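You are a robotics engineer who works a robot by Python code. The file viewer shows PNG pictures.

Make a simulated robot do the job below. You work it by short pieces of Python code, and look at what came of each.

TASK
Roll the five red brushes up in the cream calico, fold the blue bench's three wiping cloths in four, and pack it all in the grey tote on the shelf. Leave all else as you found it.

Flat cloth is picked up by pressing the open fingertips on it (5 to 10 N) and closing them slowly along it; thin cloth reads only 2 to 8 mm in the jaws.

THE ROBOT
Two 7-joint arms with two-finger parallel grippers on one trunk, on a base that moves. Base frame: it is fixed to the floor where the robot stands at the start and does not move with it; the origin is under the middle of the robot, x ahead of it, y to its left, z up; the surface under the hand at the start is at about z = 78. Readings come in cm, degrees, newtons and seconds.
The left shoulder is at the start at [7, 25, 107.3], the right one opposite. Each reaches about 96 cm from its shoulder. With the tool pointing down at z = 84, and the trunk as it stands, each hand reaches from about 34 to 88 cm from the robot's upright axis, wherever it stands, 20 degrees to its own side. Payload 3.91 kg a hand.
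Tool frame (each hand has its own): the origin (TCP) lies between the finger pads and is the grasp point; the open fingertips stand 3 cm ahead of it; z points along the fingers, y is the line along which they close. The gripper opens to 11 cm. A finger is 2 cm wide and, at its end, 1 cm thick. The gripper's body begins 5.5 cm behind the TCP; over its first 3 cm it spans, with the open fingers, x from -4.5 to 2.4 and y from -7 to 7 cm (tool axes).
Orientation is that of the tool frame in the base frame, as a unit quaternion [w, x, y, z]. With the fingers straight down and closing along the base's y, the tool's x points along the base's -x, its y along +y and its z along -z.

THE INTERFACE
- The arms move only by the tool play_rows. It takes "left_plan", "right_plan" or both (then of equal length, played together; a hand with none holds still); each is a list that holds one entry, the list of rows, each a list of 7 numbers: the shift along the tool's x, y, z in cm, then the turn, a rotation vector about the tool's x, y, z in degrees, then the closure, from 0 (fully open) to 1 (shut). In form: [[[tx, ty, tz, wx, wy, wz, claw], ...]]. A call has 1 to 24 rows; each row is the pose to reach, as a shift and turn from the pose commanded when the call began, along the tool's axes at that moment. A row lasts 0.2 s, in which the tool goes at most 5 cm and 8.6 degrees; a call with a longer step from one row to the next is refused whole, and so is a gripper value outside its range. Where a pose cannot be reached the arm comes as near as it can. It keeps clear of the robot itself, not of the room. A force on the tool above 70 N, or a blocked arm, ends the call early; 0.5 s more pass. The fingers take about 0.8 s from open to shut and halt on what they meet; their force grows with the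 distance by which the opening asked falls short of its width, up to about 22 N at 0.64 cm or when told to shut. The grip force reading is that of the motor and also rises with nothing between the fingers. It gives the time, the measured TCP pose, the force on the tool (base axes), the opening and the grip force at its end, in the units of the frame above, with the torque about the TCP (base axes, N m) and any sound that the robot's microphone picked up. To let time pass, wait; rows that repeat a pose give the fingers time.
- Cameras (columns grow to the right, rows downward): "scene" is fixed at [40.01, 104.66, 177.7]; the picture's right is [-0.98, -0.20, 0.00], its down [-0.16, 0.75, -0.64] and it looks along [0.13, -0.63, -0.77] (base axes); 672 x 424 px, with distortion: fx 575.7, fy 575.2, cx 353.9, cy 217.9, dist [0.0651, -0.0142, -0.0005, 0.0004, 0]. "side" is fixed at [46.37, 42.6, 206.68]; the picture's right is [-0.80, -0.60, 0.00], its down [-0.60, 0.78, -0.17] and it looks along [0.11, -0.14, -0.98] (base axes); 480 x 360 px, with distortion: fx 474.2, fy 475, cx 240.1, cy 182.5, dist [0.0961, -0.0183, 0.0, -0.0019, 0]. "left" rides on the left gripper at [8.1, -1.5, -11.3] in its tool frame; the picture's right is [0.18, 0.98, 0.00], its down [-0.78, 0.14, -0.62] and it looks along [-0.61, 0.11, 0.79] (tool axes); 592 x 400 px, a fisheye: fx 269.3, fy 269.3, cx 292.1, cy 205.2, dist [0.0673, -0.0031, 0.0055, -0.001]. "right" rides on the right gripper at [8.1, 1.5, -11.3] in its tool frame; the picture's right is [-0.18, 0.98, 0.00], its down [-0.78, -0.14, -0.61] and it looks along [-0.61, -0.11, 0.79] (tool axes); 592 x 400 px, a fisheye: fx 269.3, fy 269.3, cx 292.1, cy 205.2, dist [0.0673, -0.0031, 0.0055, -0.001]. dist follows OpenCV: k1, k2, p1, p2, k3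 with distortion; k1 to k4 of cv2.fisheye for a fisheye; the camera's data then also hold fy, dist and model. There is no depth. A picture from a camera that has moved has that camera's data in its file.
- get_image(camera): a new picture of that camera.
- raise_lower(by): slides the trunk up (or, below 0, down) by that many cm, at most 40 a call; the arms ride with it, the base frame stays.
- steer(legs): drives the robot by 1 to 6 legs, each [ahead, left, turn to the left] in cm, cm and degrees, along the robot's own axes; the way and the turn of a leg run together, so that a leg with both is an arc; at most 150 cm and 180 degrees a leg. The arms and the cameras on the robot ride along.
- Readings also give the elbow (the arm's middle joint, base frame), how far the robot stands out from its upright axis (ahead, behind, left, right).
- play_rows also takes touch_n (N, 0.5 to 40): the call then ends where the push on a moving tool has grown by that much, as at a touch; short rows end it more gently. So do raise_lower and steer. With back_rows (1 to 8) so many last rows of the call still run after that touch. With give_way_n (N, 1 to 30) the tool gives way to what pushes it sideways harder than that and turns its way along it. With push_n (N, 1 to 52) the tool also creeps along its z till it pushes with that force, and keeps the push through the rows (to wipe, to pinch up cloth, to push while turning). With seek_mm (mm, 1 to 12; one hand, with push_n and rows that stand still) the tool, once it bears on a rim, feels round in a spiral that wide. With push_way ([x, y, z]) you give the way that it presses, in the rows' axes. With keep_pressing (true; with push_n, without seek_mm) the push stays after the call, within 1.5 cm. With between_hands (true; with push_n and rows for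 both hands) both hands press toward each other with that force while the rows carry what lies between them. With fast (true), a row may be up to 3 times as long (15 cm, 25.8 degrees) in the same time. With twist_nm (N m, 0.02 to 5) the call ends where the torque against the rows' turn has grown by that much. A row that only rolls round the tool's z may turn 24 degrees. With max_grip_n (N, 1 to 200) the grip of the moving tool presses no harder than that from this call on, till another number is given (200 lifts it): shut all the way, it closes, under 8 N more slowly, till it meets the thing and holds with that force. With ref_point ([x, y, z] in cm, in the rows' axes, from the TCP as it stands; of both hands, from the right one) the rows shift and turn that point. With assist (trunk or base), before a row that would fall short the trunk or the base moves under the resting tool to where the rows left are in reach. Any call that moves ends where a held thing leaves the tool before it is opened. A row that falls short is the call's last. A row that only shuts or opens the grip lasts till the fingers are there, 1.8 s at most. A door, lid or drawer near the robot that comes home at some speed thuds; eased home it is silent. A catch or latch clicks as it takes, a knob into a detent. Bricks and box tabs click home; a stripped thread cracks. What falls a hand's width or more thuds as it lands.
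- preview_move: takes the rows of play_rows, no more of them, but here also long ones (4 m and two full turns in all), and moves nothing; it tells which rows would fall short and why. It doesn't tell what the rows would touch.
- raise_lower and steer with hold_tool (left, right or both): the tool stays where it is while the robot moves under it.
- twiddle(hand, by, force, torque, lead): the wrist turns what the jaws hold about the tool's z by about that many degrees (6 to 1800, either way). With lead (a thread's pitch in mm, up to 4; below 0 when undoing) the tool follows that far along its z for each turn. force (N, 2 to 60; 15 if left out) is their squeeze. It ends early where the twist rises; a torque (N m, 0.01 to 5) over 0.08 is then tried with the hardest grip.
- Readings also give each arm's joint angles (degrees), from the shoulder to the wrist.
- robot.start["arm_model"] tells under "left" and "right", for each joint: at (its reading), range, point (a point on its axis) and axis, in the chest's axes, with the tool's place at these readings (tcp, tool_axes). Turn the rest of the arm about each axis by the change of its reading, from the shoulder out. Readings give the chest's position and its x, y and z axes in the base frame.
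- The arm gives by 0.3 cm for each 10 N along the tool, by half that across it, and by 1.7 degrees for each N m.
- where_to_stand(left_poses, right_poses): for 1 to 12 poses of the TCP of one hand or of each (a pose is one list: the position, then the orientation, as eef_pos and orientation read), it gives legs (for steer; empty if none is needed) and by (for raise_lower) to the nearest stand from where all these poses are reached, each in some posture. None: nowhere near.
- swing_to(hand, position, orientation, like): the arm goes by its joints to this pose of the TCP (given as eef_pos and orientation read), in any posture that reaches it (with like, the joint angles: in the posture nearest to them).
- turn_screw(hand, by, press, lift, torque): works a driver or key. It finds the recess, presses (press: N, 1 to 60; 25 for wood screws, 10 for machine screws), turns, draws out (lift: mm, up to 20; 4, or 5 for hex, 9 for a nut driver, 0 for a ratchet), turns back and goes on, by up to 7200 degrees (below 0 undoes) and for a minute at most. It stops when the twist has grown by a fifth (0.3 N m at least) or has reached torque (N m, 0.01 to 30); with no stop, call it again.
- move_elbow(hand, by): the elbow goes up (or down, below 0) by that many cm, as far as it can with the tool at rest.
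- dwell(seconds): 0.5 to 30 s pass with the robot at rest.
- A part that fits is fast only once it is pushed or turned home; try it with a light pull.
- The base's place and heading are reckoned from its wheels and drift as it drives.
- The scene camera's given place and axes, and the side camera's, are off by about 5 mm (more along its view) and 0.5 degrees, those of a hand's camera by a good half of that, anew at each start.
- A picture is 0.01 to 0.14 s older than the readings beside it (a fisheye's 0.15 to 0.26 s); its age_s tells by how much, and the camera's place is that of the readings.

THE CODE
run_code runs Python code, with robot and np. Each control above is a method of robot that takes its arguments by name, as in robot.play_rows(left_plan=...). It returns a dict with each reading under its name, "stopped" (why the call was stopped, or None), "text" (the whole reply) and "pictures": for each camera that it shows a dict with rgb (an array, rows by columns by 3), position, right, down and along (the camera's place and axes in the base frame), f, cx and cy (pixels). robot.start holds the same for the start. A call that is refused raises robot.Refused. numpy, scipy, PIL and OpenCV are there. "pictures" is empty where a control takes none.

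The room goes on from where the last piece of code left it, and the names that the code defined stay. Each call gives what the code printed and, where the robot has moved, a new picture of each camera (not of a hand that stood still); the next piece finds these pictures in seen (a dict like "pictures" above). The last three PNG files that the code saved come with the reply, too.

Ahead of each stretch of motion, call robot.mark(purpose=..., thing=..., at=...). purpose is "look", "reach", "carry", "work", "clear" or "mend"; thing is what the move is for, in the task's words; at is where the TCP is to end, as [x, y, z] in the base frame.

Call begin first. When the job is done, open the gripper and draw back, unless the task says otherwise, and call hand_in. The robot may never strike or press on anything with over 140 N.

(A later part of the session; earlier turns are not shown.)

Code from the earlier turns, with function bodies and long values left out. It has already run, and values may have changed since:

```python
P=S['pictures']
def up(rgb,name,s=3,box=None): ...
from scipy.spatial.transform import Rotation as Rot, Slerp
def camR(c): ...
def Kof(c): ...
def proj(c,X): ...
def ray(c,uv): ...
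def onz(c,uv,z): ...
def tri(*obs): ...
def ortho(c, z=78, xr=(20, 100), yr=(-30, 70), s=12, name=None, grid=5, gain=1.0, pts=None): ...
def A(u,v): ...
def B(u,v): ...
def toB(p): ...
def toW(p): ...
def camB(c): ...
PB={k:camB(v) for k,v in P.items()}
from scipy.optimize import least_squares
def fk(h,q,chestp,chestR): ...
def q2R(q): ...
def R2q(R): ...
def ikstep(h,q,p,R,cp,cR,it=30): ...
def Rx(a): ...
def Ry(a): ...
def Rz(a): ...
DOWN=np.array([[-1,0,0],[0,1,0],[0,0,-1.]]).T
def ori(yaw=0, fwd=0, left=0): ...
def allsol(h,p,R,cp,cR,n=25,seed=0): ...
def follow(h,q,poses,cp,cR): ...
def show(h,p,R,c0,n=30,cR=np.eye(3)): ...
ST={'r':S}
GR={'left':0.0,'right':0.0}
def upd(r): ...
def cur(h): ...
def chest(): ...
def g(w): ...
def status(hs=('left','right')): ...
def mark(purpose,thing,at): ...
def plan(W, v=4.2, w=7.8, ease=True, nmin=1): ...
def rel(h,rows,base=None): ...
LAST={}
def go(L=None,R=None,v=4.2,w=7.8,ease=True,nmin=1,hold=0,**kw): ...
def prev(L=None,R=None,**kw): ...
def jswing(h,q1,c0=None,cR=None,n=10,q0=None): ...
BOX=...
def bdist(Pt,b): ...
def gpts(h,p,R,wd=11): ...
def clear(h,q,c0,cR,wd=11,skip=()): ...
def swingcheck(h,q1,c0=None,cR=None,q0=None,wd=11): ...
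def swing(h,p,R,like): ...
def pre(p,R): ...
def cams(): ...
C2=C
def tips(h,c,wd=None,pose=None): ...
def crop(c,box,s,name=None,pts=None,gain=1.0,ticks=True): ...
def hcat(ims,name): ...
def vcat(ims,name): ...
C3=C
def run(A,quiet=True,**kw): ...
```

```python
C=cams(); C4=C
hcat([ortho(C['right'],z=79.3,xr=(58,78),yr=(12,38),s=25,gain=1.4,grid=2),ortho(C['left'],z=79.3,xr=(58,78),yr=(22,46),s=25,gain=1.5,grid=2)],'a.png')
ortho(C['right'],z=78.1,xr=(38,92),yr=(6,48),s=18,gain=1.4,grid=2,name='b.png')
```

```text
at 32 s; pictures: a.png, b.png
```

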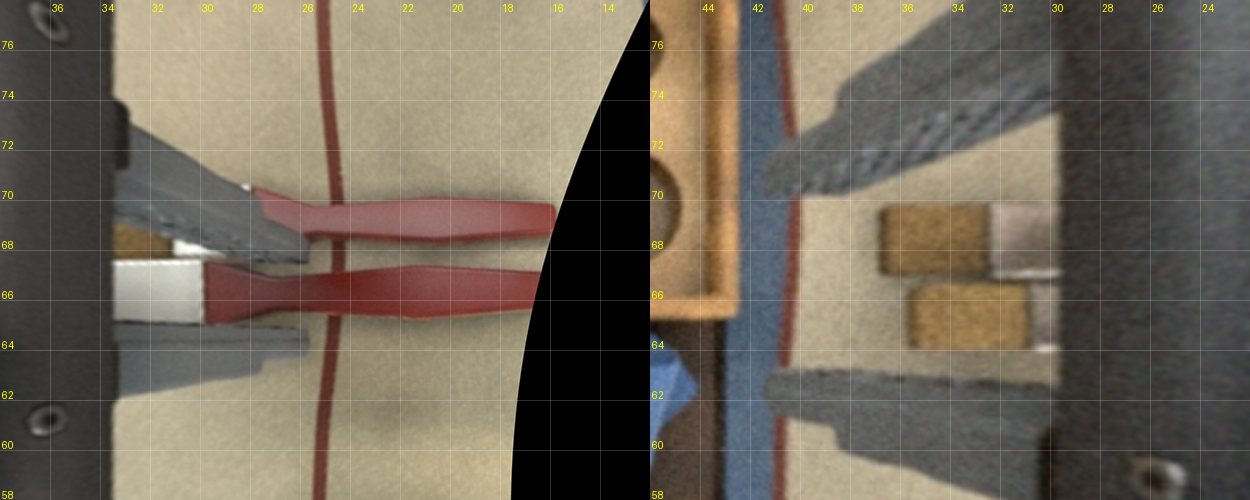

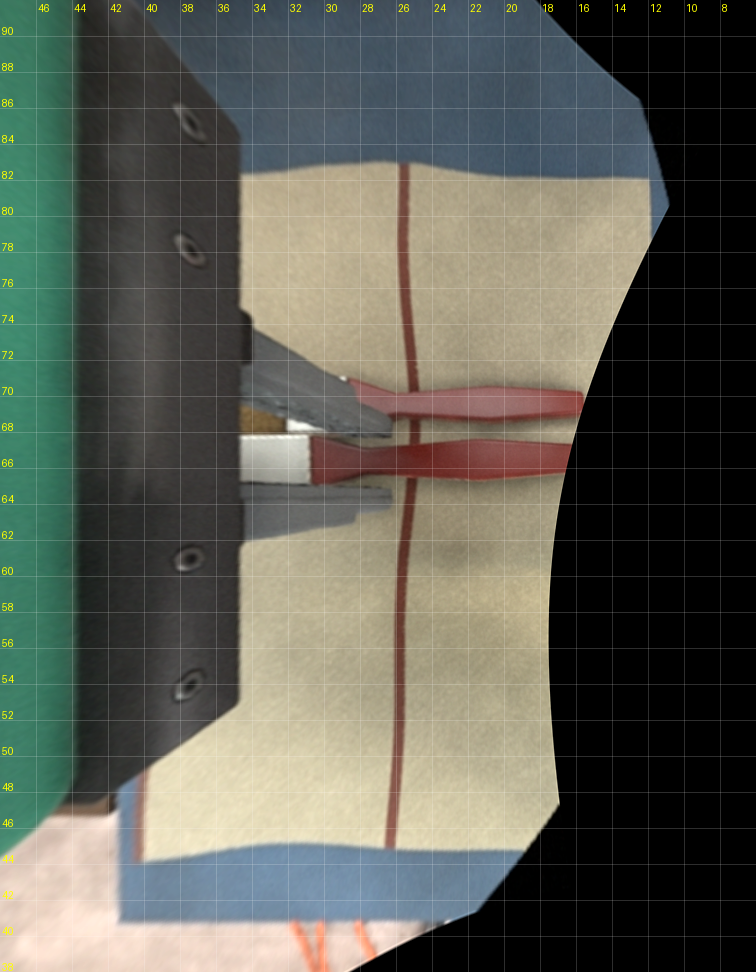

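```python
go(None,[((66.1,25.9,82.2),None)],v=0.5,touch_n=2.0,ease=False); status(['right'])
mark('clear','red brushes',(65,22,87))
go(None,[(None,None,g(3.2))],ease=False,hold=1)
mark('reach','red brushes',(60,-1.15,83))
go(None,[((66,25.5,85.5),None,None),((63,12,87),ori(85),g(4.4)),((60.2,0,85.5),ori(79.6)),((60,-1.15,83),None)]); status(['right'])
C={k:camB(robot.get_image(camera=k)['pictures'][k]) for k in('right','left','side')}
hcat([ortho(C['right'],z=79.3,xr=(52,76),yr=(-14,10),s=25,gain=1.4,grid=2),ortho(C['side'],z=79.3,xr=(56,80),yr=(10,42),s=25,gain=1.5,grid=2)],'a.png')
```

```text
>> stopped in row 3 (right hand): the force on the tool changed by as much as was asked; the commanded pose now lies on the row's line, as far along as the tool got
right p [66.06 25.87 82.33] z [ 0.01 -0.01 -1.  ] x [-0.   -1.    0.01] w 2.29 gf 14.3 F [0.2 0.  0.8] q [ 87  -4 -94  66  88 -85 -19] elb [ 51.  -8. 105.]
t 33.5 stopped stopped in row 3 (right hand): the force on the tool changed by as much as was asked; the commanded pose now lies on the row's line, as far along as the tool got chest [  5.2  11.9 107.2]
right p [60.01 -1.23 82.86] z [ 0.  0. -1.] x [-0.18 -0.98 -0.  ] w 4.28 gf 0.0 F [-0.  -0.3 -0.2] q [ 87  36 -94 106  86 -85 -10] elb [ 45. -35. 105.]
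t 37.0 stopped None chest [  5.2  11.8 107.1]
at 37 s; pictures: scene, right, side, a.png
```

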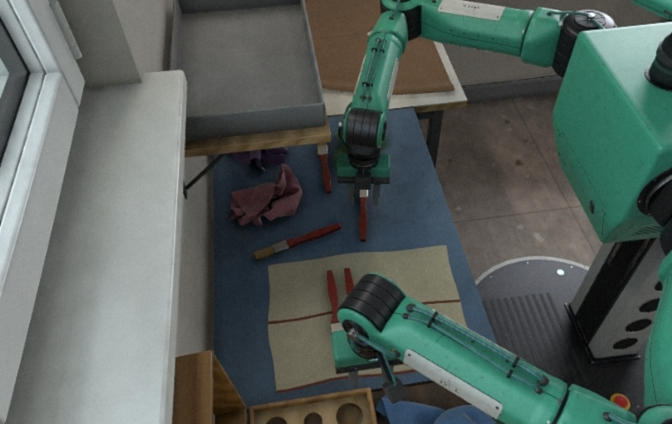

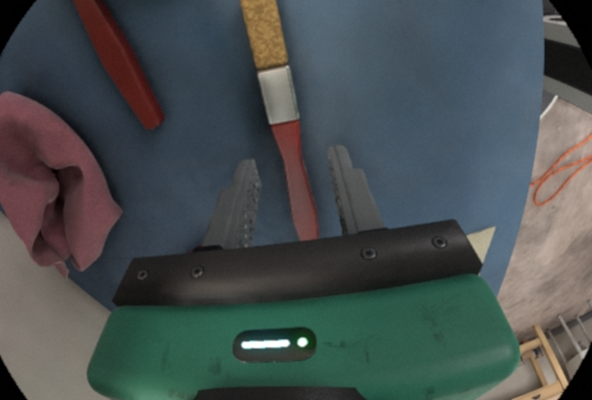

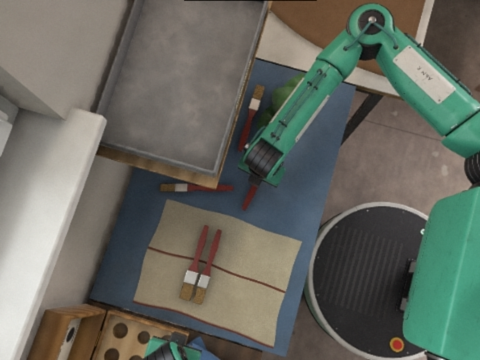

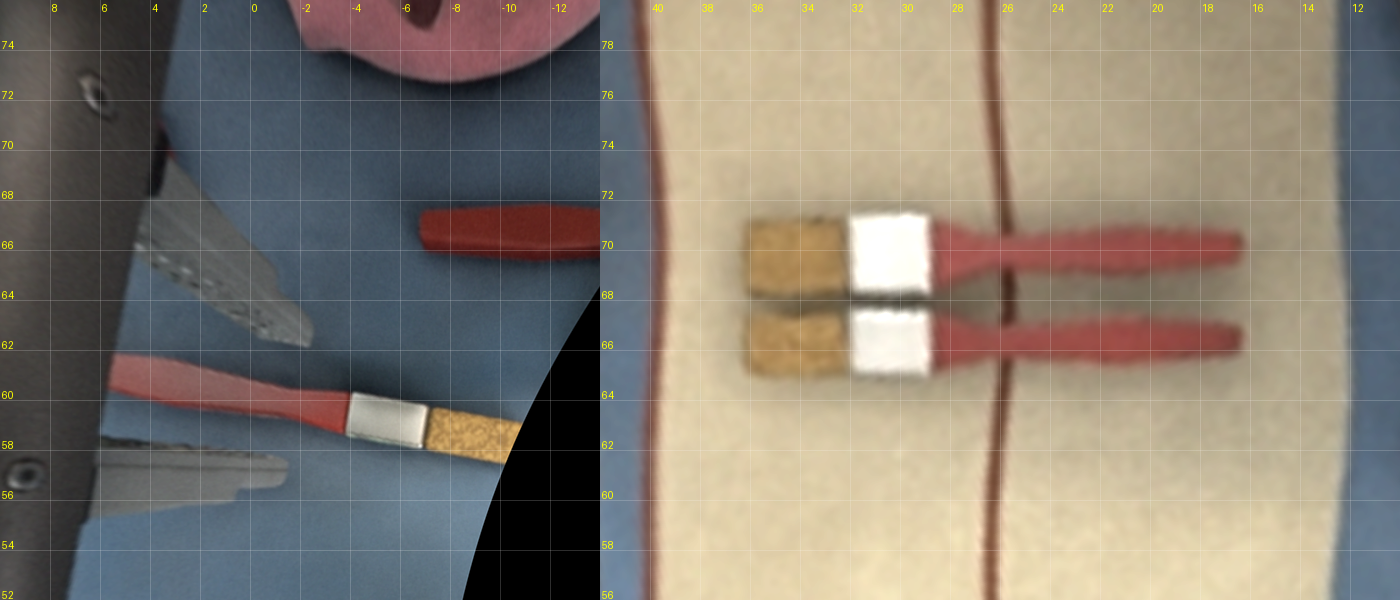

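```python
go(None,[((59.8,-1.15,81.2),None)],v=1.0,touch_n=4)
go(None,[(None,None,1.0)],ease=False,hold=2); status(['right'])
mark('carry','red brushes',(66.2,25.9,82.3))
go(None,[((60.2,0,85.5),None),((64,15,87),ori(87)),((66.1,25,85.8),ori(90)),((66.2,25.9,83.2),None)])
go(None,[((66.2,25.9,82.0),None)],v=0.5,touch_n=2.0,ease=False); status(['right'])
```

```text
right p [59.83 -1.14 81.25] z [-0.  0. -1.] x [-0.18 -0.98 -0.  ] w 1.74 gf 15.1 F [ 0.  -0.2 -0.2] q [ 85  36 -94 106  84 -84 -10] elb [ 45. -35. 104.]
t 39.7 stopped None chest [  5.2  11.8 107.1]
  >> stopped in row 3 (right hand): the force on the tool changed by as much as was asked; the commanded pose now lies on the row's line, as far along as the tool got
right p [66.17 25.97 82.34] z [ 0. -0. -1.] x [ 0. -1.  0.] w 1.74 gf 14.8 F [-0.2  0.1  0.4] q [ 86  -5 -93  66  88 -86 -20] elb [ 51.  -8. 104.]
t 43.3 stopped stopped in row 3 (right hand): the force on the tool changed by as much as was asked; the commanded pose now lies on the row's line, as far along as the tool got chest [  5.2  11.9 107.2]
at 43 s; pictures: scene, right, side
```

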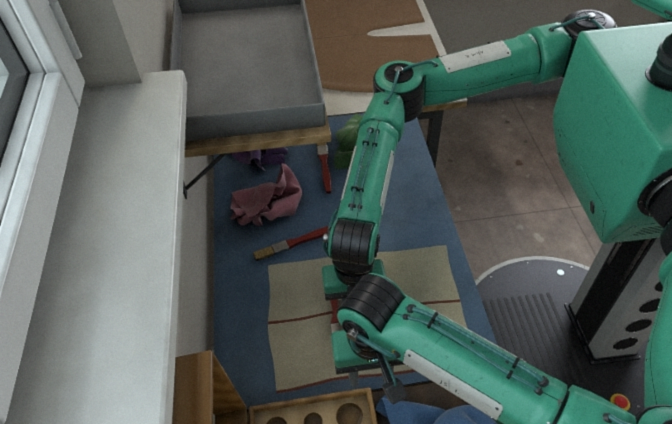

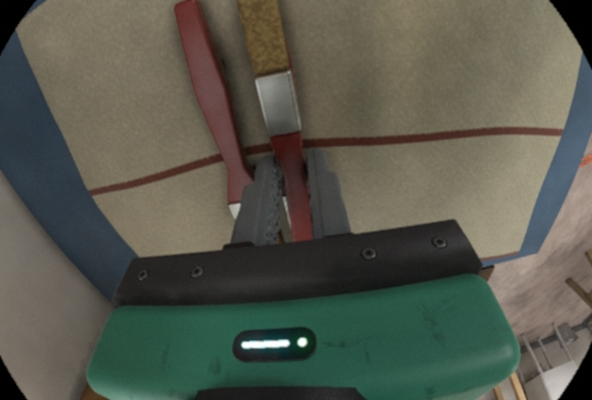

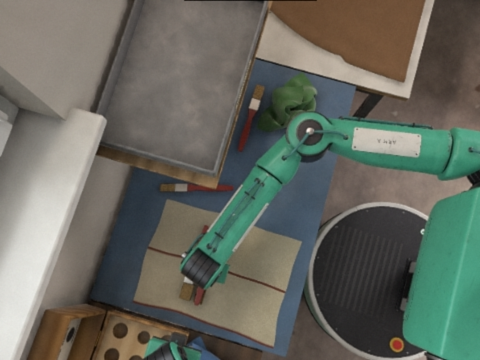

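```python
BOX['wall']=((93.3,-200,0),(120,200,300)); BOX['shelf']=((66.0,-36,109.5),(95,10.8,112)); BOX['tote']=((66.8,-31,112),(95,9,117)); BOX['sill']=((88.4,5.2,119),(120,120,123.5)); BOX['brown']=((46,42.5,70),(95,110,82.5))
def o2(yaw=0,tilt=0,roll=0): return Rz(yaw)@Rx(roll)@Ry(-tilt)@DOWN
def T(tip,R,c=None): return (np.array(tip,float)-3*R[:,2],R,c)
def tip(h):
    p,R=cur(h); return p+3*R[:,2]
def gpts(h,p,R,wd=11):
    L=[];r=[]; hy=max(5.6,wd/2+1.6)
    for y in(-hy,0,hy):
        for x in(-2.2,2.2):
            for z in(-5.5,-8.5,-11): L.append((x,y,z)); r.append(0)
    for y in(-wd/2-1,wd/2+1):
        for x in(-1,1): L.append((x,y,3)); r.append(0); L.append((x,y+np.sign(y)*.5,-2)); r.append(0)
    L+= [(8.6,-1.5 if h=='left' else 1.5,-12),(-2.5,0,-8),(-2.5,0,-12),(0,0,-14),(0,0,-19)]; r+=[2.6,2.2,2.8,4.2,5.6]
    return np.array(L,float)@R.T+p,np.array(r,float)
def armpts(h,q,c0,cR,wd):
    p,R,pts,_=fk(h,q,c0,cR); G,r=gpts(h,p,R,wd); t=np.linspace(0,1,8)[:,None]
    return np.vstack([G,pts[5]+(pts[3]-pts[5])*t,pts[3]+(pts[1]-pts[3])*t]),np.r_[r,np.linspace(4.3,6.2,8),np.full(8,6.2)]
def check(A,lim=4,q0=None,ch=None):
    c0,cR=ch or chest(); Q={h:np.array((q0 or {}).get(h,ST['r'][h+'_joint angles']),float) for h in('left','right')}; Cm={}; err={h:0 for h in A}; aa=(99,0)
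    for i in range(len(next(iter(A.values())))):
        Z={}
        for h in Q:
            wd=11*(1-GR[h])
            if h in A:
                p,R,c=A[h][i]; Q[h],e,_=ikstep(h,Q[h],p,R,c0,cR); err[h]=max(err[h],e); wd=11*(1-c)
            G,r=Z[h]=armpts(h,Q[h],c0,cR,wd)
            if h in A:
                for k,b in BOX.items():
                    d=bdist(G,b)-r; j=int(d.argmin())
                    if d[j]<Cm.get((h,k),(99,))[0]: Cm[(h,k)]=(round(float(d[j]),1),i,j)
        d=(np.linalg.norm(Z['left'][0][:,None]-Z['right'][0][None],axis=-1)-Z['left'][1][:,None]-Z['right'][1][None]).min()
        if d<aa[0]: aa=(round(float(d),1),i)
    print('rows',i+1,'ikerr',{h:round(float(e),1) for h,e in err.items()},'arm-arm',aa,{k:v for k,v in Cm.items() if v[0]<lim},{h:Q[h].round().astype(int).tolist() for h in A})
    return Q
def mk(L=None,R=None,**kw):
    W={}
    if L: W['left']=L
    if R: W['right']=R
    return plan(W,**kw)
mark('clear','red brushes',(66,25,86))
go(None,[(None,None,g(2.7))],ease=False,hold=1)
RL=o2(16.1,30); RR3=o2(90,22)
Lw=[(None,None),((66,43,92),o2(-75,5)),((68,27,90),o2(-20,22)),T((72,12,84),o2(8,30),g(4.4)),T((75.2,6.35,80.3),RL)]
Rw=[((66.2,25.5,86.3),None),((62,12,87),o2(90,10),g(4)),T((64,-3,82.5),RR3),T((66.8,-11,81.2),RR3),T((67.1,-16.0,80.6),RR3)]
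A_=mk(Lw,Rw); check(A_); prev(Lw,Rw)
```

```text
rows 21 ikerr {'left': 0.0, 'right': 0.0} arm-arm (8.2, 0) {('left', 'bench'): (1.8, 20, 24), ('left', 'shelf'): (2.3, 17, 30), ('right', 'bench'): (2.2, 20, 24), ('right', 'shelf'): (-0.2, 4, 30), ('right', 'tote'): (2.3, 4, 30)} {'left': [85, 5, -95, 77, 57, -84, 92], 'right': [78, 54, -81, 91, 101, -76, -56]}
21 rows: every row is in reach
at 44 s; pictures: scene, right, side
```

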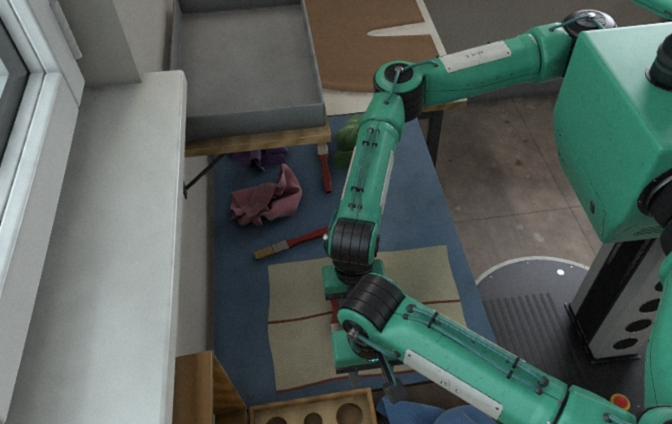

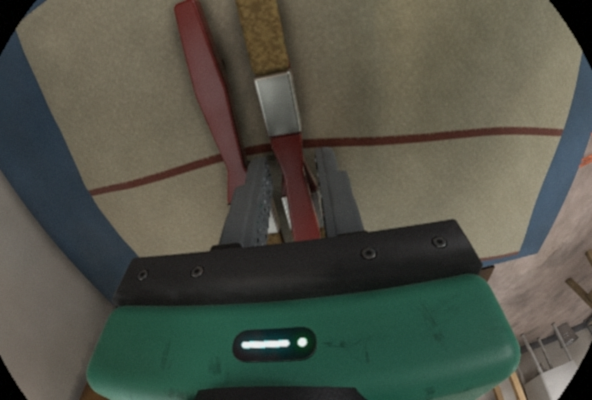

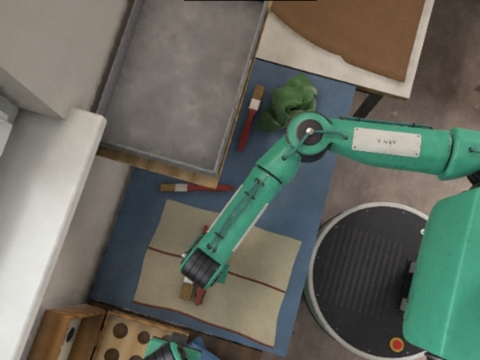

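```python
Rw=[((66,25.7,85.8),None),((59.5,15,85.6),o2(90,12),g(4)),T((62,-2,81.8),RR3),T((66.6,-10.5,81.0),RR3),T((67.1,-15.6,80.6),RR3)]
A_=mk(Lw,Rw); check(A_)
mark('reach','red brushes',T((67.1,-15.6,80.6),RR3)[0])
run(A_); status()
def snap(*ks): return {k:camB(robot.get_image(camera=k)['pictures'][k]) for k in ks}
C=snap('right','left','side','scene'); C5=C
hcat([ortho(C['left'],z=79.15,xr=(62,88),yr=(-4,18),s=25,gain=1.5,grid=2),ortho(C['right'],z=79.15,xr=(56,78),yr=(-30,-2),s=25,gain=1.4,grid=2)],'a.png')
```

```text
rows 20 ikerr {'left': 0.0, 'right': 0.0} arm-arm (8.2, 0) {('left', 'bench'): (1.8, 19, 24), ('left', 'shelf'): (2.3, 16, 30), ('right', 'bench'): (2.2, 19, 24), ('right', 'shelf'): (2.3, 15, 30)} {'left': [85, 5, -95, 77, 56, -84, 92], 'right': [78, 54, -82, 92, 101, -76, -55]}
left p [73.77  5.88 82.93] z [ 0.48  0.14 -0.87] x [-0.83 -0.24 -0.5 ] w 4.3 gf 0.1 F [-0.8 -0.2  0.2] q [ 87   5 -97  78  58 -83  93] elb [ 52.  38. 105.]
right p [ 67.07 -16.8   83.21] z [ 0.    0.38 -0.93] x [ 0.   -0.93 -0.38] w 4.05 gf 0.1 F [-0.7 -0.6  0.7] q [ 78  54 -82  92 101 -75 -55] elb [ 36. -45. 102.]
t 49.1 stopped None chest [  5.3  11.6 107.2]
at 49 s; pictures: scene, right, left, side, a.png
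```

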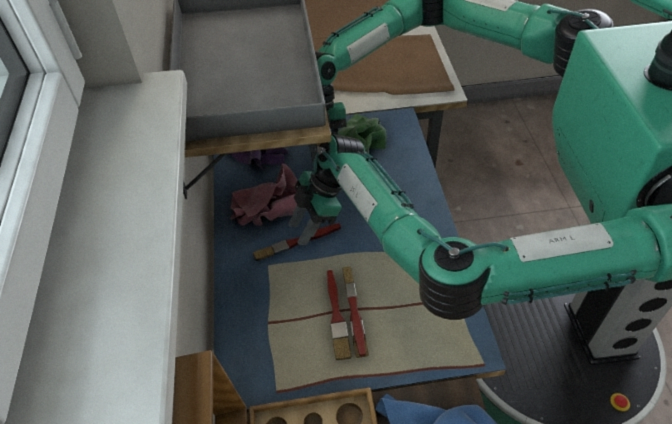

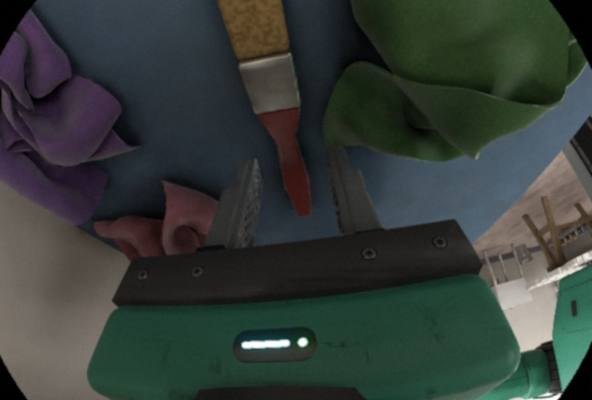

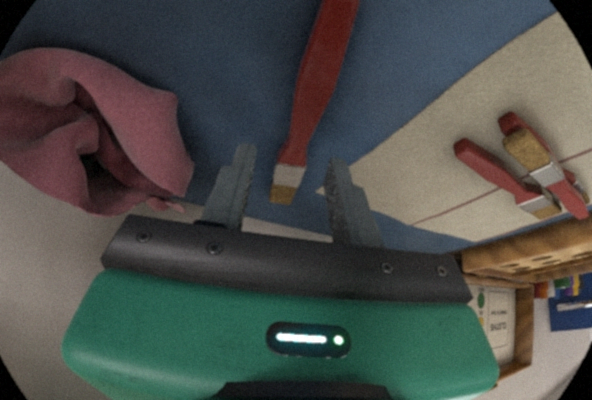

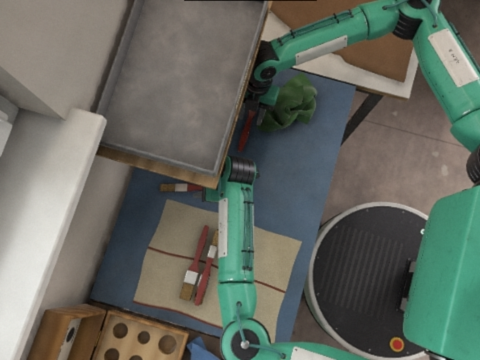

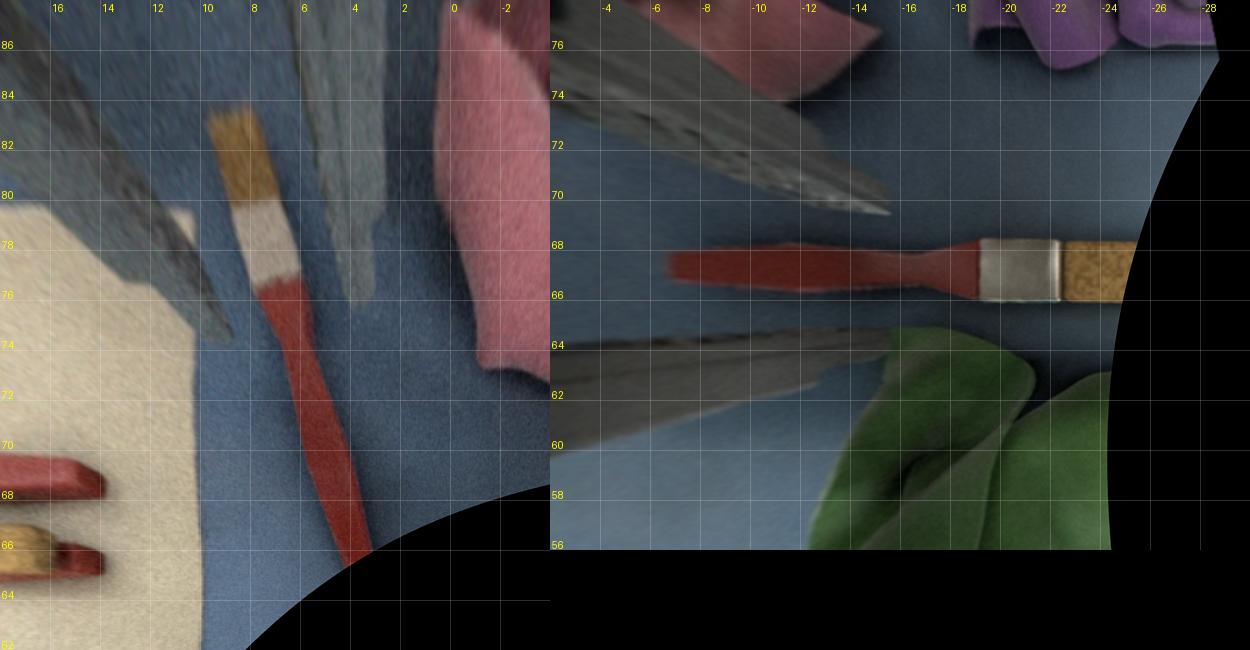

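```python
go([T((75.0,6.45,78.7),RL,g(3.8))],[T((67.35,-15.8,78.55),RR3,g(3.6))],v=0.8,touch_n=4); 
go([(None,None,1.0)],[(None,None,1.0)],ease=False,hold=2); status()
```

```text
>> stopped in row 4 (right hand): the force on the tool changed by as much as was asked; the commanded pose now lies on the row's line, as far along as the tool got
left p [73.56  6.03 81.31] z [ 0.48  0.14 -0.87] x [-0.83 -0.24 -0.5 ] w 1.97 gf 14.4 F [-0.4 -0.1  0.4] q [ 85   5 -98  78  56 -82  94] elb [ 52.  38. 104.]
right p [ 67.37 -16.88  81.46] z [-0.    0.38 -0.92] x [-0.   -0.92 -0.38] w 2.21 gf 13.3 F [-0.8 -0.8  1.8] q [ 76  54 -82  91 100 -74 -56] elb [ 36. -44. 102.]
t 52.5 stopped None chest [  5.2  11.6 107.2]
at 53 s; pictures: scene, right, left, side
```

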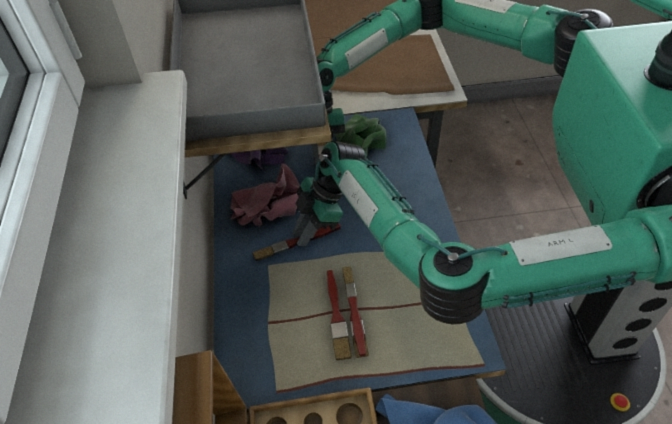

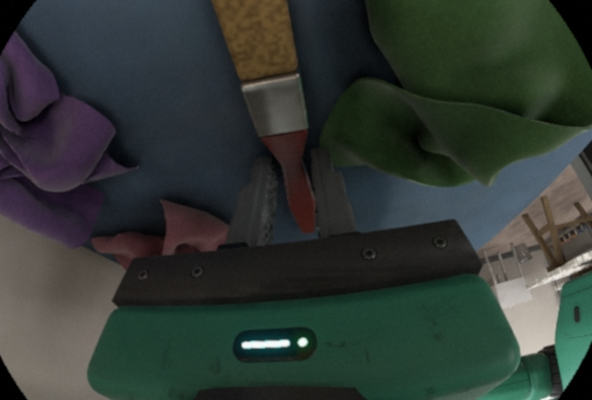

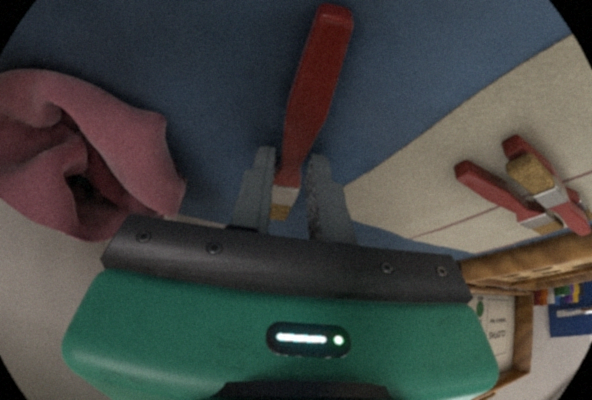

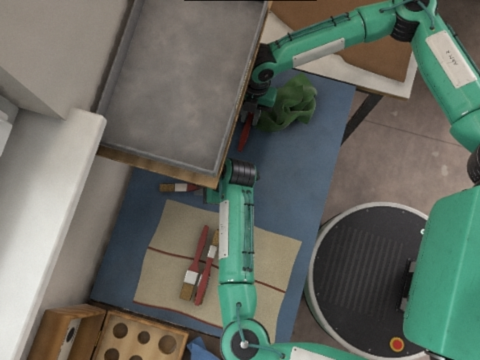

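```python
RL2=o2(-90,30)
Lw=[T((74.8,7.5,82.0),RL),T((73,17,83.5),o2(-30,30)),T((69.5,25,83),o2(-85,30)),T((68.85,26.0,80.8),RL2)]
Rw=[T((67.4,-15,80.8),RR3),T((66.5,-9,81.3),RR3),T((63,-1,82),RR3),T((62,2,82.3),RR3)]
A_=mk(Lw,Rw); check(A_)
mark('carry','red brushes',T((68.85,26.0,79.8),RL2)[0])
run(A_)
go([T((68.85,26.0,79.4),RL2)],v=0.5,touch_n=2.0,ease=False); status(); print(tip('left'))
```

```text
rows 16 ikerr {'left': 0.0, 'right': 0.0} arm-arm (14.2, 0) {('left', 'bench'): (2.3, 15, 20), ('left', 'shelf'): (2.4, 3, 30), ('right', 'bench'): (2.0, 0, 20), ('right', 'shelf'): (2.0, 12, 30)} {'left': [82, 44, -90, 90, 107, -64, -50], 'right': [80, 40, -84, 103, 93, -72, -29]}
  >> stopped in row 3 (left hand): the force on the tool changed by as much as was asked; the commanded pose now lies on the row's line, as far along as the tool got
left p [68.85 27.5  82.27] z [-0.   -0.5  -0.86] x [-0.    0.86 -0.5 ] w 1.97 gf 14.4 F [ 0.3  0.2 -0.3] q [ 80  43 -88  90 105 -64 -49] elb [ 42.  63. 102.]
right p [62.01  0.88 84.96] z [ 0.    0.37 -0.93] x [ 0.   -0.93 -0.37] w 2.21 gf 13.1 F [-0.6 -0.7  0.5] q [ 79  41 -83 104  92 -73 -29] elb [ 43. -38. 102.]
t 58.3 stopped stopped in row 3 (left hand): the force on the tool changed by as much as was asked; the commanded pose now lies on the row's line, as far along as the tool got chest [  5.2  11.8 107.4]
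[68.84 25.99 79.68]
at 58 s; pictures: scene, right, left, side
```

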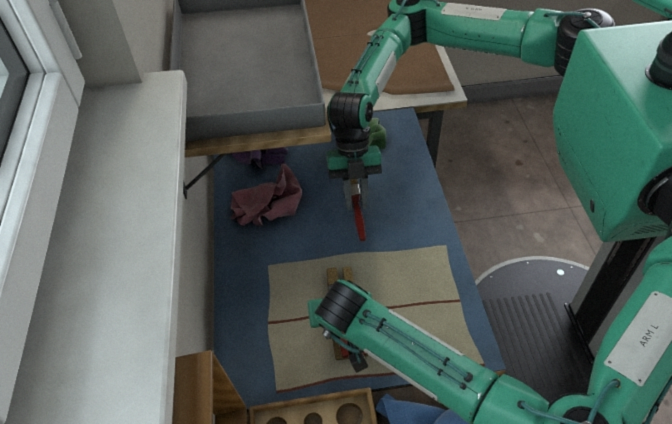

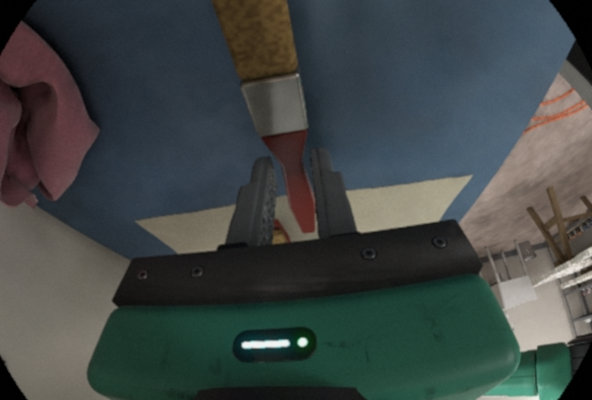

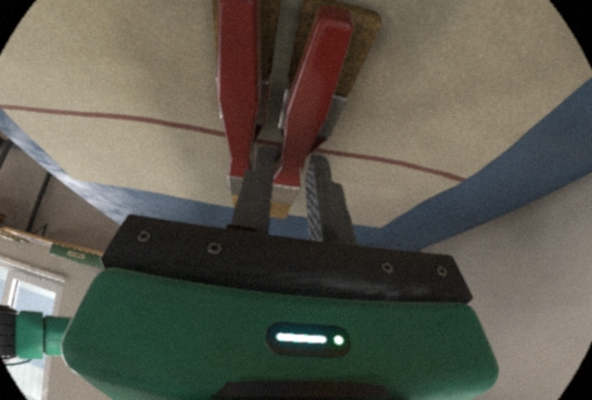

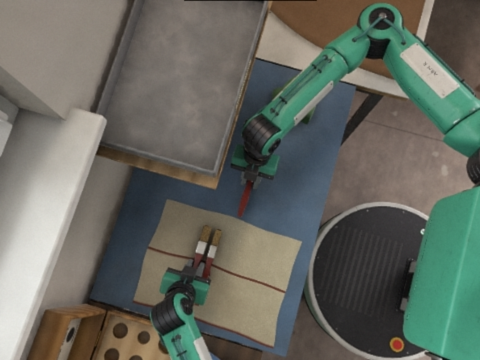

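```python
mark('clear','red brushes',(70,34,87))
go([(None,None,g(2.6))],ease=False,hold=1)
Lw=[T((68.85,27.3,82.6),RL2),T((73,36,85),o2(-90,22),g(3.2)),T((78,38.2,83.5),o2(-90,8)),T((79.6,38.2,81),o2(-90,0))]
Rw=[T((62.5,3,83.0),RR3),T((64.5,12,84),RR3),T((67,23,84),RR3),T((67.75,26.6,82.0),RR3)]
A_=mk(Lw,Rw); check(A_)
mark('carry','red brushes',T((67.75,26.6,81),RR3)[0])
run(A_); status()
C=snap('right','left','side','scene'); C6=C
hcat([ortho(C['left'],z=78.15,xr=(70,90),yr=(24,48),s=25,gain=1.5,grid=2),ortho(C['right'],z=80.4,xr=(58,78),yr=(12,40),s=25,gain=1.4,grid=2)],'a.png')
```

```text
rows 9 ikerr {'left': 0.0, 'right': 0.0} arm-arm (9.9, 8) {('left', 'bench'): (3.0, 8, 20), ('left', 'brown'): (3.2, 7, 20), ('left', 'lid'): (2.1, 7, 30), ('right', 'bench'): (3.6, 8, 24), ('right', 'shelf'): (-0.5, 5, 30), ('right', 'tote'): (2.2, 5, 30)} {'left': [90, 32, -97, 63, 93, -84, -59], 'right': [82, 5, -85, 72, 89, -72, -24]}
left p [79.59 38.25 84.01] z [ 0.   -0.01 -1.  ] x [-0.    1.   -0.01] w 3.28 gf 0.1 F [0.1 0.1 0.1] q [ 90  32 -96  64  93 -84 -58] elb [ 47.  56. 107.]
right p [67.77 25.41 84.71] z [ 0.    0.37 -0.93] x [-0.   -0.93 -0.37] w 2.21 gf 12.9 F [-0.5 -0.7  0.4] q [ 82   5 -84  74  89 -72 -24] elb [ 51. -15. 102.]
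t 62.4 stopped None chest [  5.3  11.9 107.3]
at 62 s; pictures: scene, right, left, side, a.png
```

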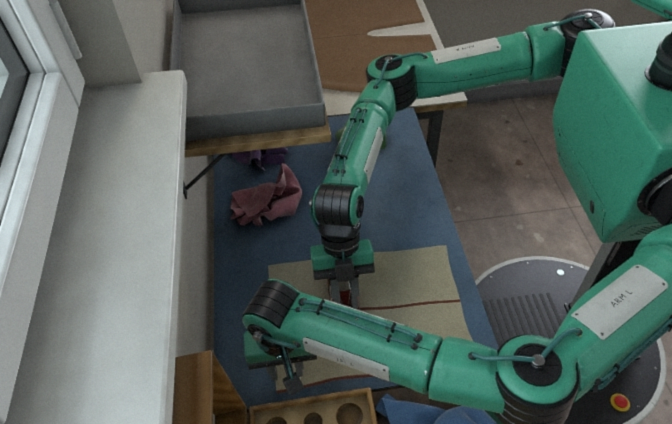

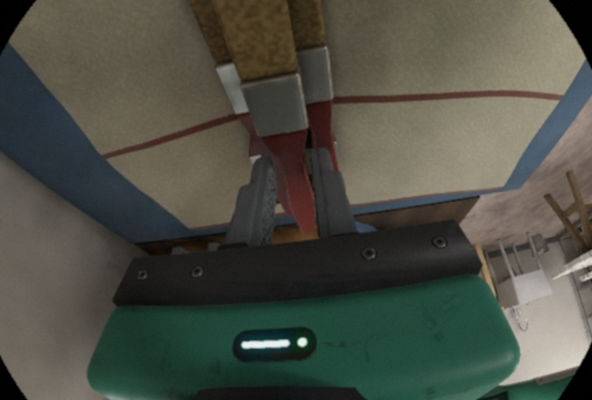

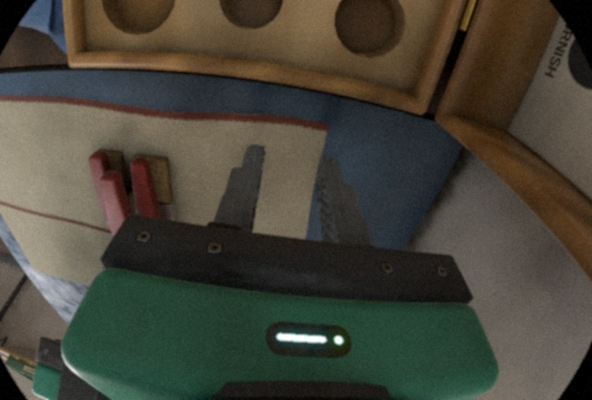

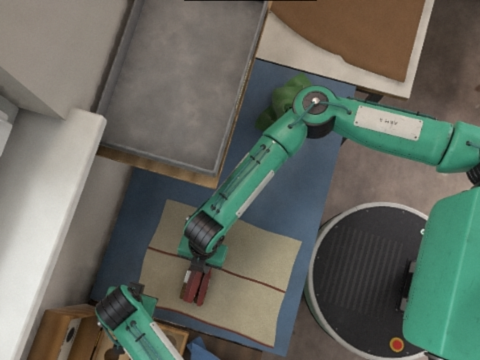

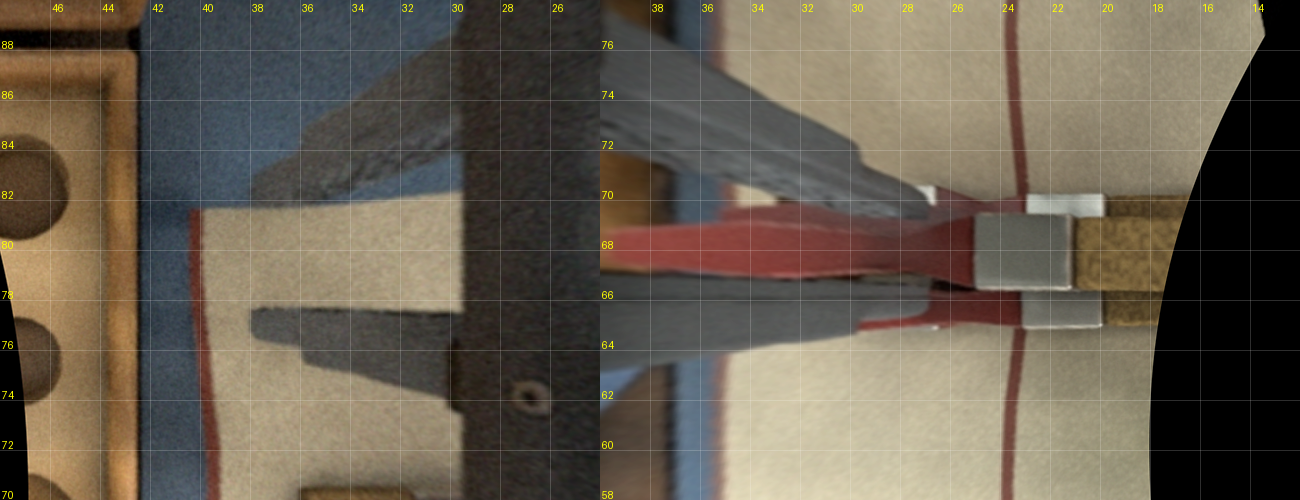

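```python
go(None,[T((67.55,26.6,80.5),RR3)],v=0.5,touch_n=2.0,ease=False); print(tip('right'))
mark('clear','red brushes',(68,25,87))
go(None,[(None,None,g(3.0))],ease=False,hold=1)
Rw=[T((67.7,25.5,83.2),RR3),T((72,20,83.0),o2(90,20,0),g(3.2)),T((77.5,15.5,81.2),o2(90,10)),T((79.7,14.2,79.8),o2(90,0))]
A_=mk(None,Rw); check(A_)
```

```text
>> stopped in row 3 (right hand): the force on the tool changed by as much as was asked; the commanded pose now lies on the row's line, as far along as the tool got
[67.56 26.61 80.87]
rows 7 ikerr {'right': 0.0} arm-arm (10.3, 0) {('right', 'bench'): (1.8, 6, 22), ('right', 'shelf'): (0.4, 3, 30), ('right', 'tote'): (3.3, 3, 30), ('right', 'bracket'): (-1.9, 4, 30)} {'right': [86, -2, -91, 42, 88, -86, -46]}
at 65 s; pictures: scene, right, side
```

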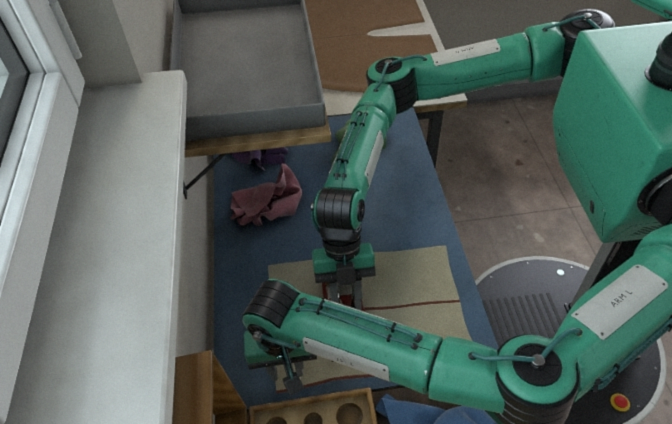

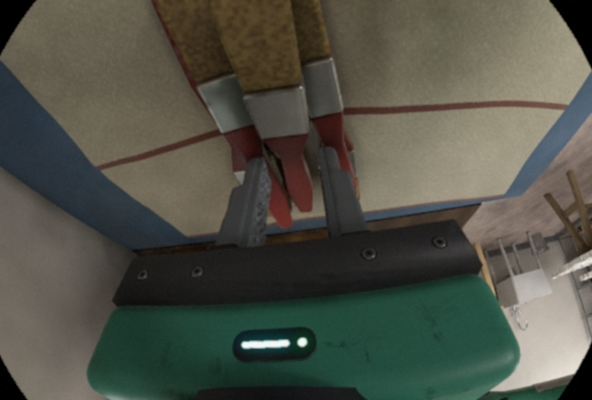

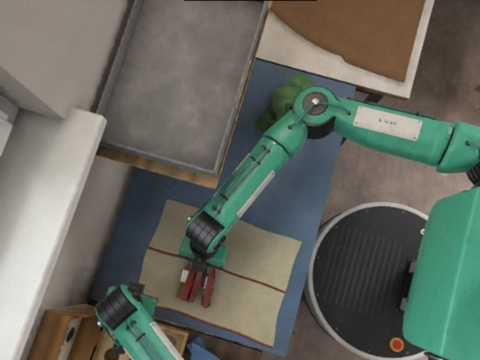

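```python
def onplane(c,uv,ax,val):
    v=ray(c,uv); t=(val-c['position'][ax])/v[:,ax]; o=c['position']+v*t[:,None]
    return o[0] if np.ndim(uv)==1 else o
sc=PB['scene']
b0=onplane(sc,A(165,570),0,92.6); print(b0, onplane(sc,A(280,465),1,b0[1]))
up(C2['right']['rgb'],'a.png',2)
up(C3['right']['rgb'],'b.png',6,(0,280,160,400))
print(onplane(PB['left'],(42,365),0,93.3))
```

```text
[ 92.6   12.68 103.81] [ 84.78  12.68 111.12]
[ 93.3  -25.76  96.67]
at 65 s; pictures: a.png, b.png
```

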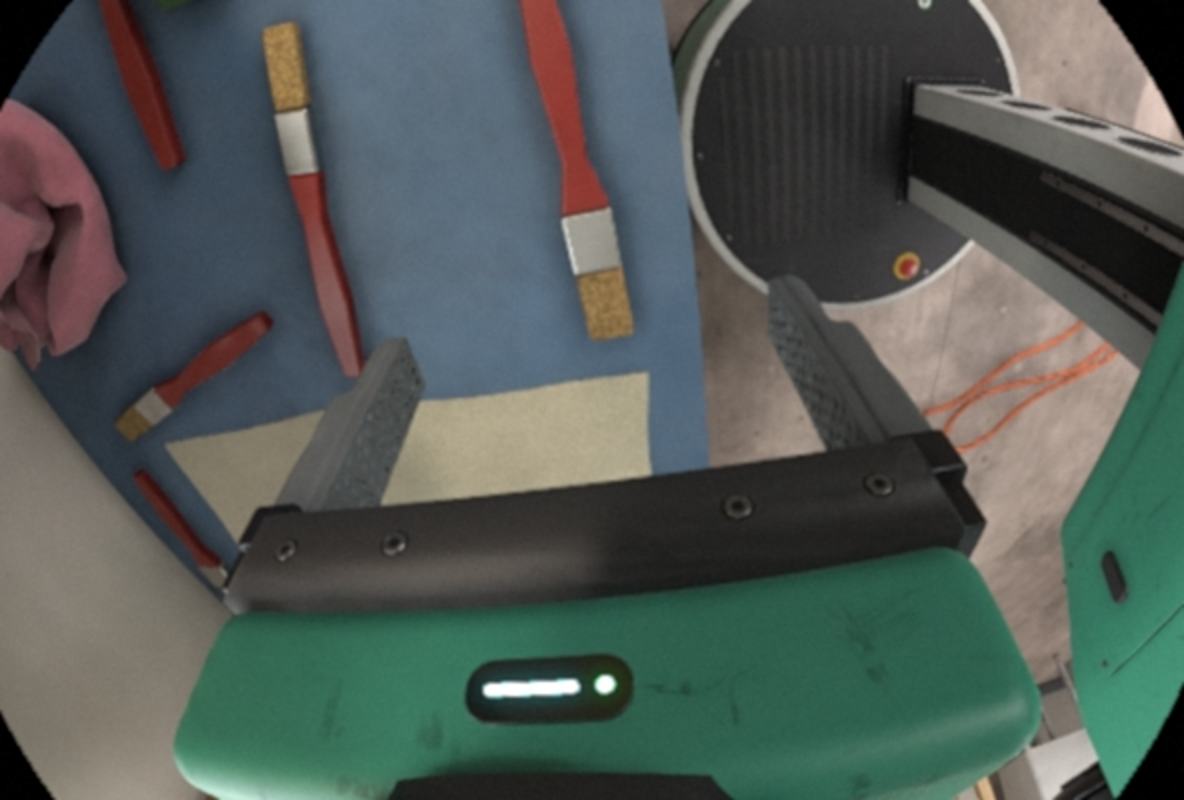

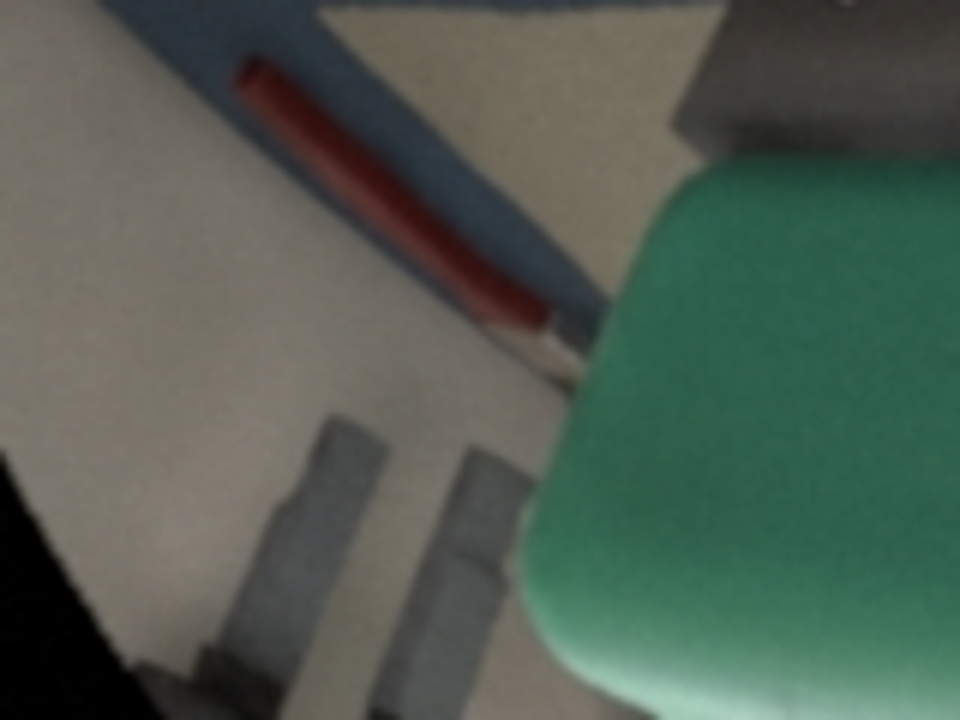

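```python
RAW={k:camB(P[k]) for k in('scene','side')}
def applycal(c,x):
    d=dict(c); R=Rot.from_rotvec(np.radians(x[:3])).as_matrix()
    for k in('right','down','along'): d[k]=R@np.array(c[k])
    d['position']=np.array(c['position'])+x[3:6]; return d
OBS=[ # xyz or None, sigma, scene px, side px
((82.1,12.0,78.1),.3,A(415,797),B(501,598)),((81.6,40.4,78.1),.3,A(441,1176),B(401,907)),((44.2,40.6,78.1),.4,A(1063,1096),B(822,1041)),
((44.1,12.3,78.1),.3,(446,245.3),B(906,724)),((82.7,25.9,78.1),.3,A(415,969),B(445,743)),((44.9,26.3,78.1),.3,None,B(857,877)),
((87.7,28.5,79.15),.3,A(332,1007),B(377,751)),((79.2,7.8,79.15),.4,A(452,739),B(543,563)),((67.2,-20.8,79.15),.3,A(578,448),B(765,314)),
((59.1,-5.4,79.15),.3,A(702,575),B(799,491)),((46.0,3.2,79.15),.3,(429,212.5),B(914,621)),
((52.05,2.7,90.95),.4,(403.6,176.2),None),((40.1,2.7,90.95),.4,(460,170.0),None),
((67.6,8.7,116.7),20,A(582,312),B(647,521)),((67,10.5,112),20,A(600,398),B(652,563)),((89,5.7,123),20,A(160,211),B(316,350)),((36,-23,78),20,A(1012,301),B(1229,294))]
CAL={}
def fitcal():
    def res(x):
        cs={'scene':applycal(RAW['scene'],x[:6]),'side':applycal(RAW['side'],x[6:12])}; o=[x[:12]/np.array([.7,.7,.7,.9,.9,.9]*2)]
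        for i,(X,s,a,b) in enumerate(OBS):
            Y=x[12+3*i:15+3*i]; o.append((Y-np.array(X))/np.array([s,s,s if X[2]>80 or s>1 else .1]))
            if a is not None: o.append((proj(cs['scene'],Y)-a)/.6)
            if b is not None: o.append((proj(cs['side'],Y)-b)/.6)
        return np.concatenate(o)
    x0=np.r_[np.zeros(12),np.concatenate([np.array(o[0],float) for o in OBS])]
    s=least_squares(res,x0); CAL['scene']=s.x[:6]; CAL['side']=s.x[6:12]; print(s.x[:12].round(2),'rms',np.sqrt((s.fun**2).mean()).round(2))
    return s.x[12:].reshape(-1,3)
Y=fitcal(); print(np.c_[Y,Y-np.array([o[0] for o in OBS])].round(1))
def camC(k,v):
    c=camB(v); return applycal(c,CAL[k]) if k in CAL else c
def cams(): return {k:camC(k,v) for k,v in seen.items()}
def snap(*ks): return {k:camC(k,robot.get_image(camera=k)['pictures'][k]) for k in (ks or('right','left','side','scene'))}
sc=camC('scene',P['scene'])
for u in(93,93.5): 
    b0=onplane(sc,A(165,570),0,u); print(b0.round(1), onplane(sc,A(280,465),1,b0[1]).round(1))
print(onplane(sc,A(603,424),0,Y[14][0]))
```

```text
[-0.24 -0.48  0.35 -0.17  0.13 -0.42 -0.16  0.62 -0.11  1.05 -0.15 -0.02] rms 0.44
[[ 82.2  12.1  78.1   0.1   0.1   0. ]
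 [ 81.8  40.1  78.1   0.2  -0.3   0. ]
 [ 43.7  40.3  78.1  -0.5  -0.3  -0. ]
 [ 43.9  12.3  78.1  -0.2  -0.   -0. ]
 [ 82.8  25.8  78.1   0.1  -0.1   0. ]
 [ 44.6  26.3  78.1  -0.3  -0.    0. ]
 [ 88.   28.3  79.1   0.3  -0.2  -0. ]
 [ 79.4   8.1  79.1   0.2   0.3  -0. ]
 [ 67.2 -20.6  79.2  -0.    0.2   0. ]
 [ 59.2  -5.2  79.1   0.1   0.2  -0. ]
 [ 45.8   3.3  79.1  -0.2   0.1  -0. ]
 [ 52.    2.7  91.   -0.   -0.    0. ]
 [ 40.    2.7  91.   -0.1   0.    0. ]
 [ 68.1   8.1 116.1   0.5  -0.6  -0.6]
 [ 67.5   9.9 111.3   0.5  -0.6  -0.7]
 [ 89.6   5.2 122.9   0.6  -0.5  -0.1]
 [ 26.1 -35.7  77.6  -9.9 -12.7  -0.4]]
[ 93.   14.3 105.6] [ 85.3  14.3 112.7]
[ 93.5  12.6 103.8] [ 85.6  12.6 111.1]
[ 67.45  10.17 109.56]
at 65 s; pictures: none, as the robot has not moved
```

```python
BOX.pop('bracket')
for i,(u,z) in enumerate([(88,97),(83,102),(78,106)]):
    BOX['brL%d'%i]=((u,3,z),(95,9,110)); BOX['brR%d'%i]=((u,-33,z),(95,-25,110))
BOX['shelf']=((66.8,-36,109.4),(95,10.4,112)); BOX['tote']=((67.4,-31,112),(95,8.6,116.6)); BOX['wall']=((94,-200,0),(120,200,300))
Rw=[T((67.7,25.6,82.8),RR3),T((72,21,82.3),o2(90,20,0),g(3.2)),T((77.5,16,80.6),o2(90,10)),T((79.7,14.3,79.8),o2(90,0))]
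A_=mk(None,Rw); check(A_)
mark('reach','cream calico',(79.7,14.3,81.1))
run(A_); status()
C=snap(); C7=C
hcat([ortho(C['right'],z=78.15,xr=(66,90),yr=(4,28),s=25,gain=1.6,grid=2),ortho(C['side'],z=80.4,xr=(56,80),yr=(10,42),s=25,gain=1.4,grid=2)],'a.png')
```

```text
rows 7 ikerr {'right': 0.0} arm-arm (10.4, 0) {('right', 'bench'): (1.8, 6, 22), ('right', 'shelf'): (1.4, 3, 30), ('right', 'brL1'): (0.3, 5, 30), ('right', 'brL2'): (-0.6, 4, 30)} {'right': [86, -2, -91, 41, 88, -86, -46]}
left p [79.59 38.24 84.01] z [ 0.   -0.01 -1.  ] x [-0.    1.   -0.01] w 3.28 gf 0.0 F [-0.2 -0.2 -0.2] q [ 90  32 -96  65  93 -84 -58] elb [ 47.  56. 107.]
right p [79.81 14.38 82.86] z [-0.  0. -1.] x [ 0.01 -1.   -0.  ] w 3.32 gf 0.1 F [ 0.2 -0.1 -0.1] q [ 86  -2 -90  43  87 -87 -46] elb [ 52. -10. 104.]
t 67.2 stopped None chest [  5.3  11.9 107.3]
at 67 s; pictures: scene, right, side, a.png
```

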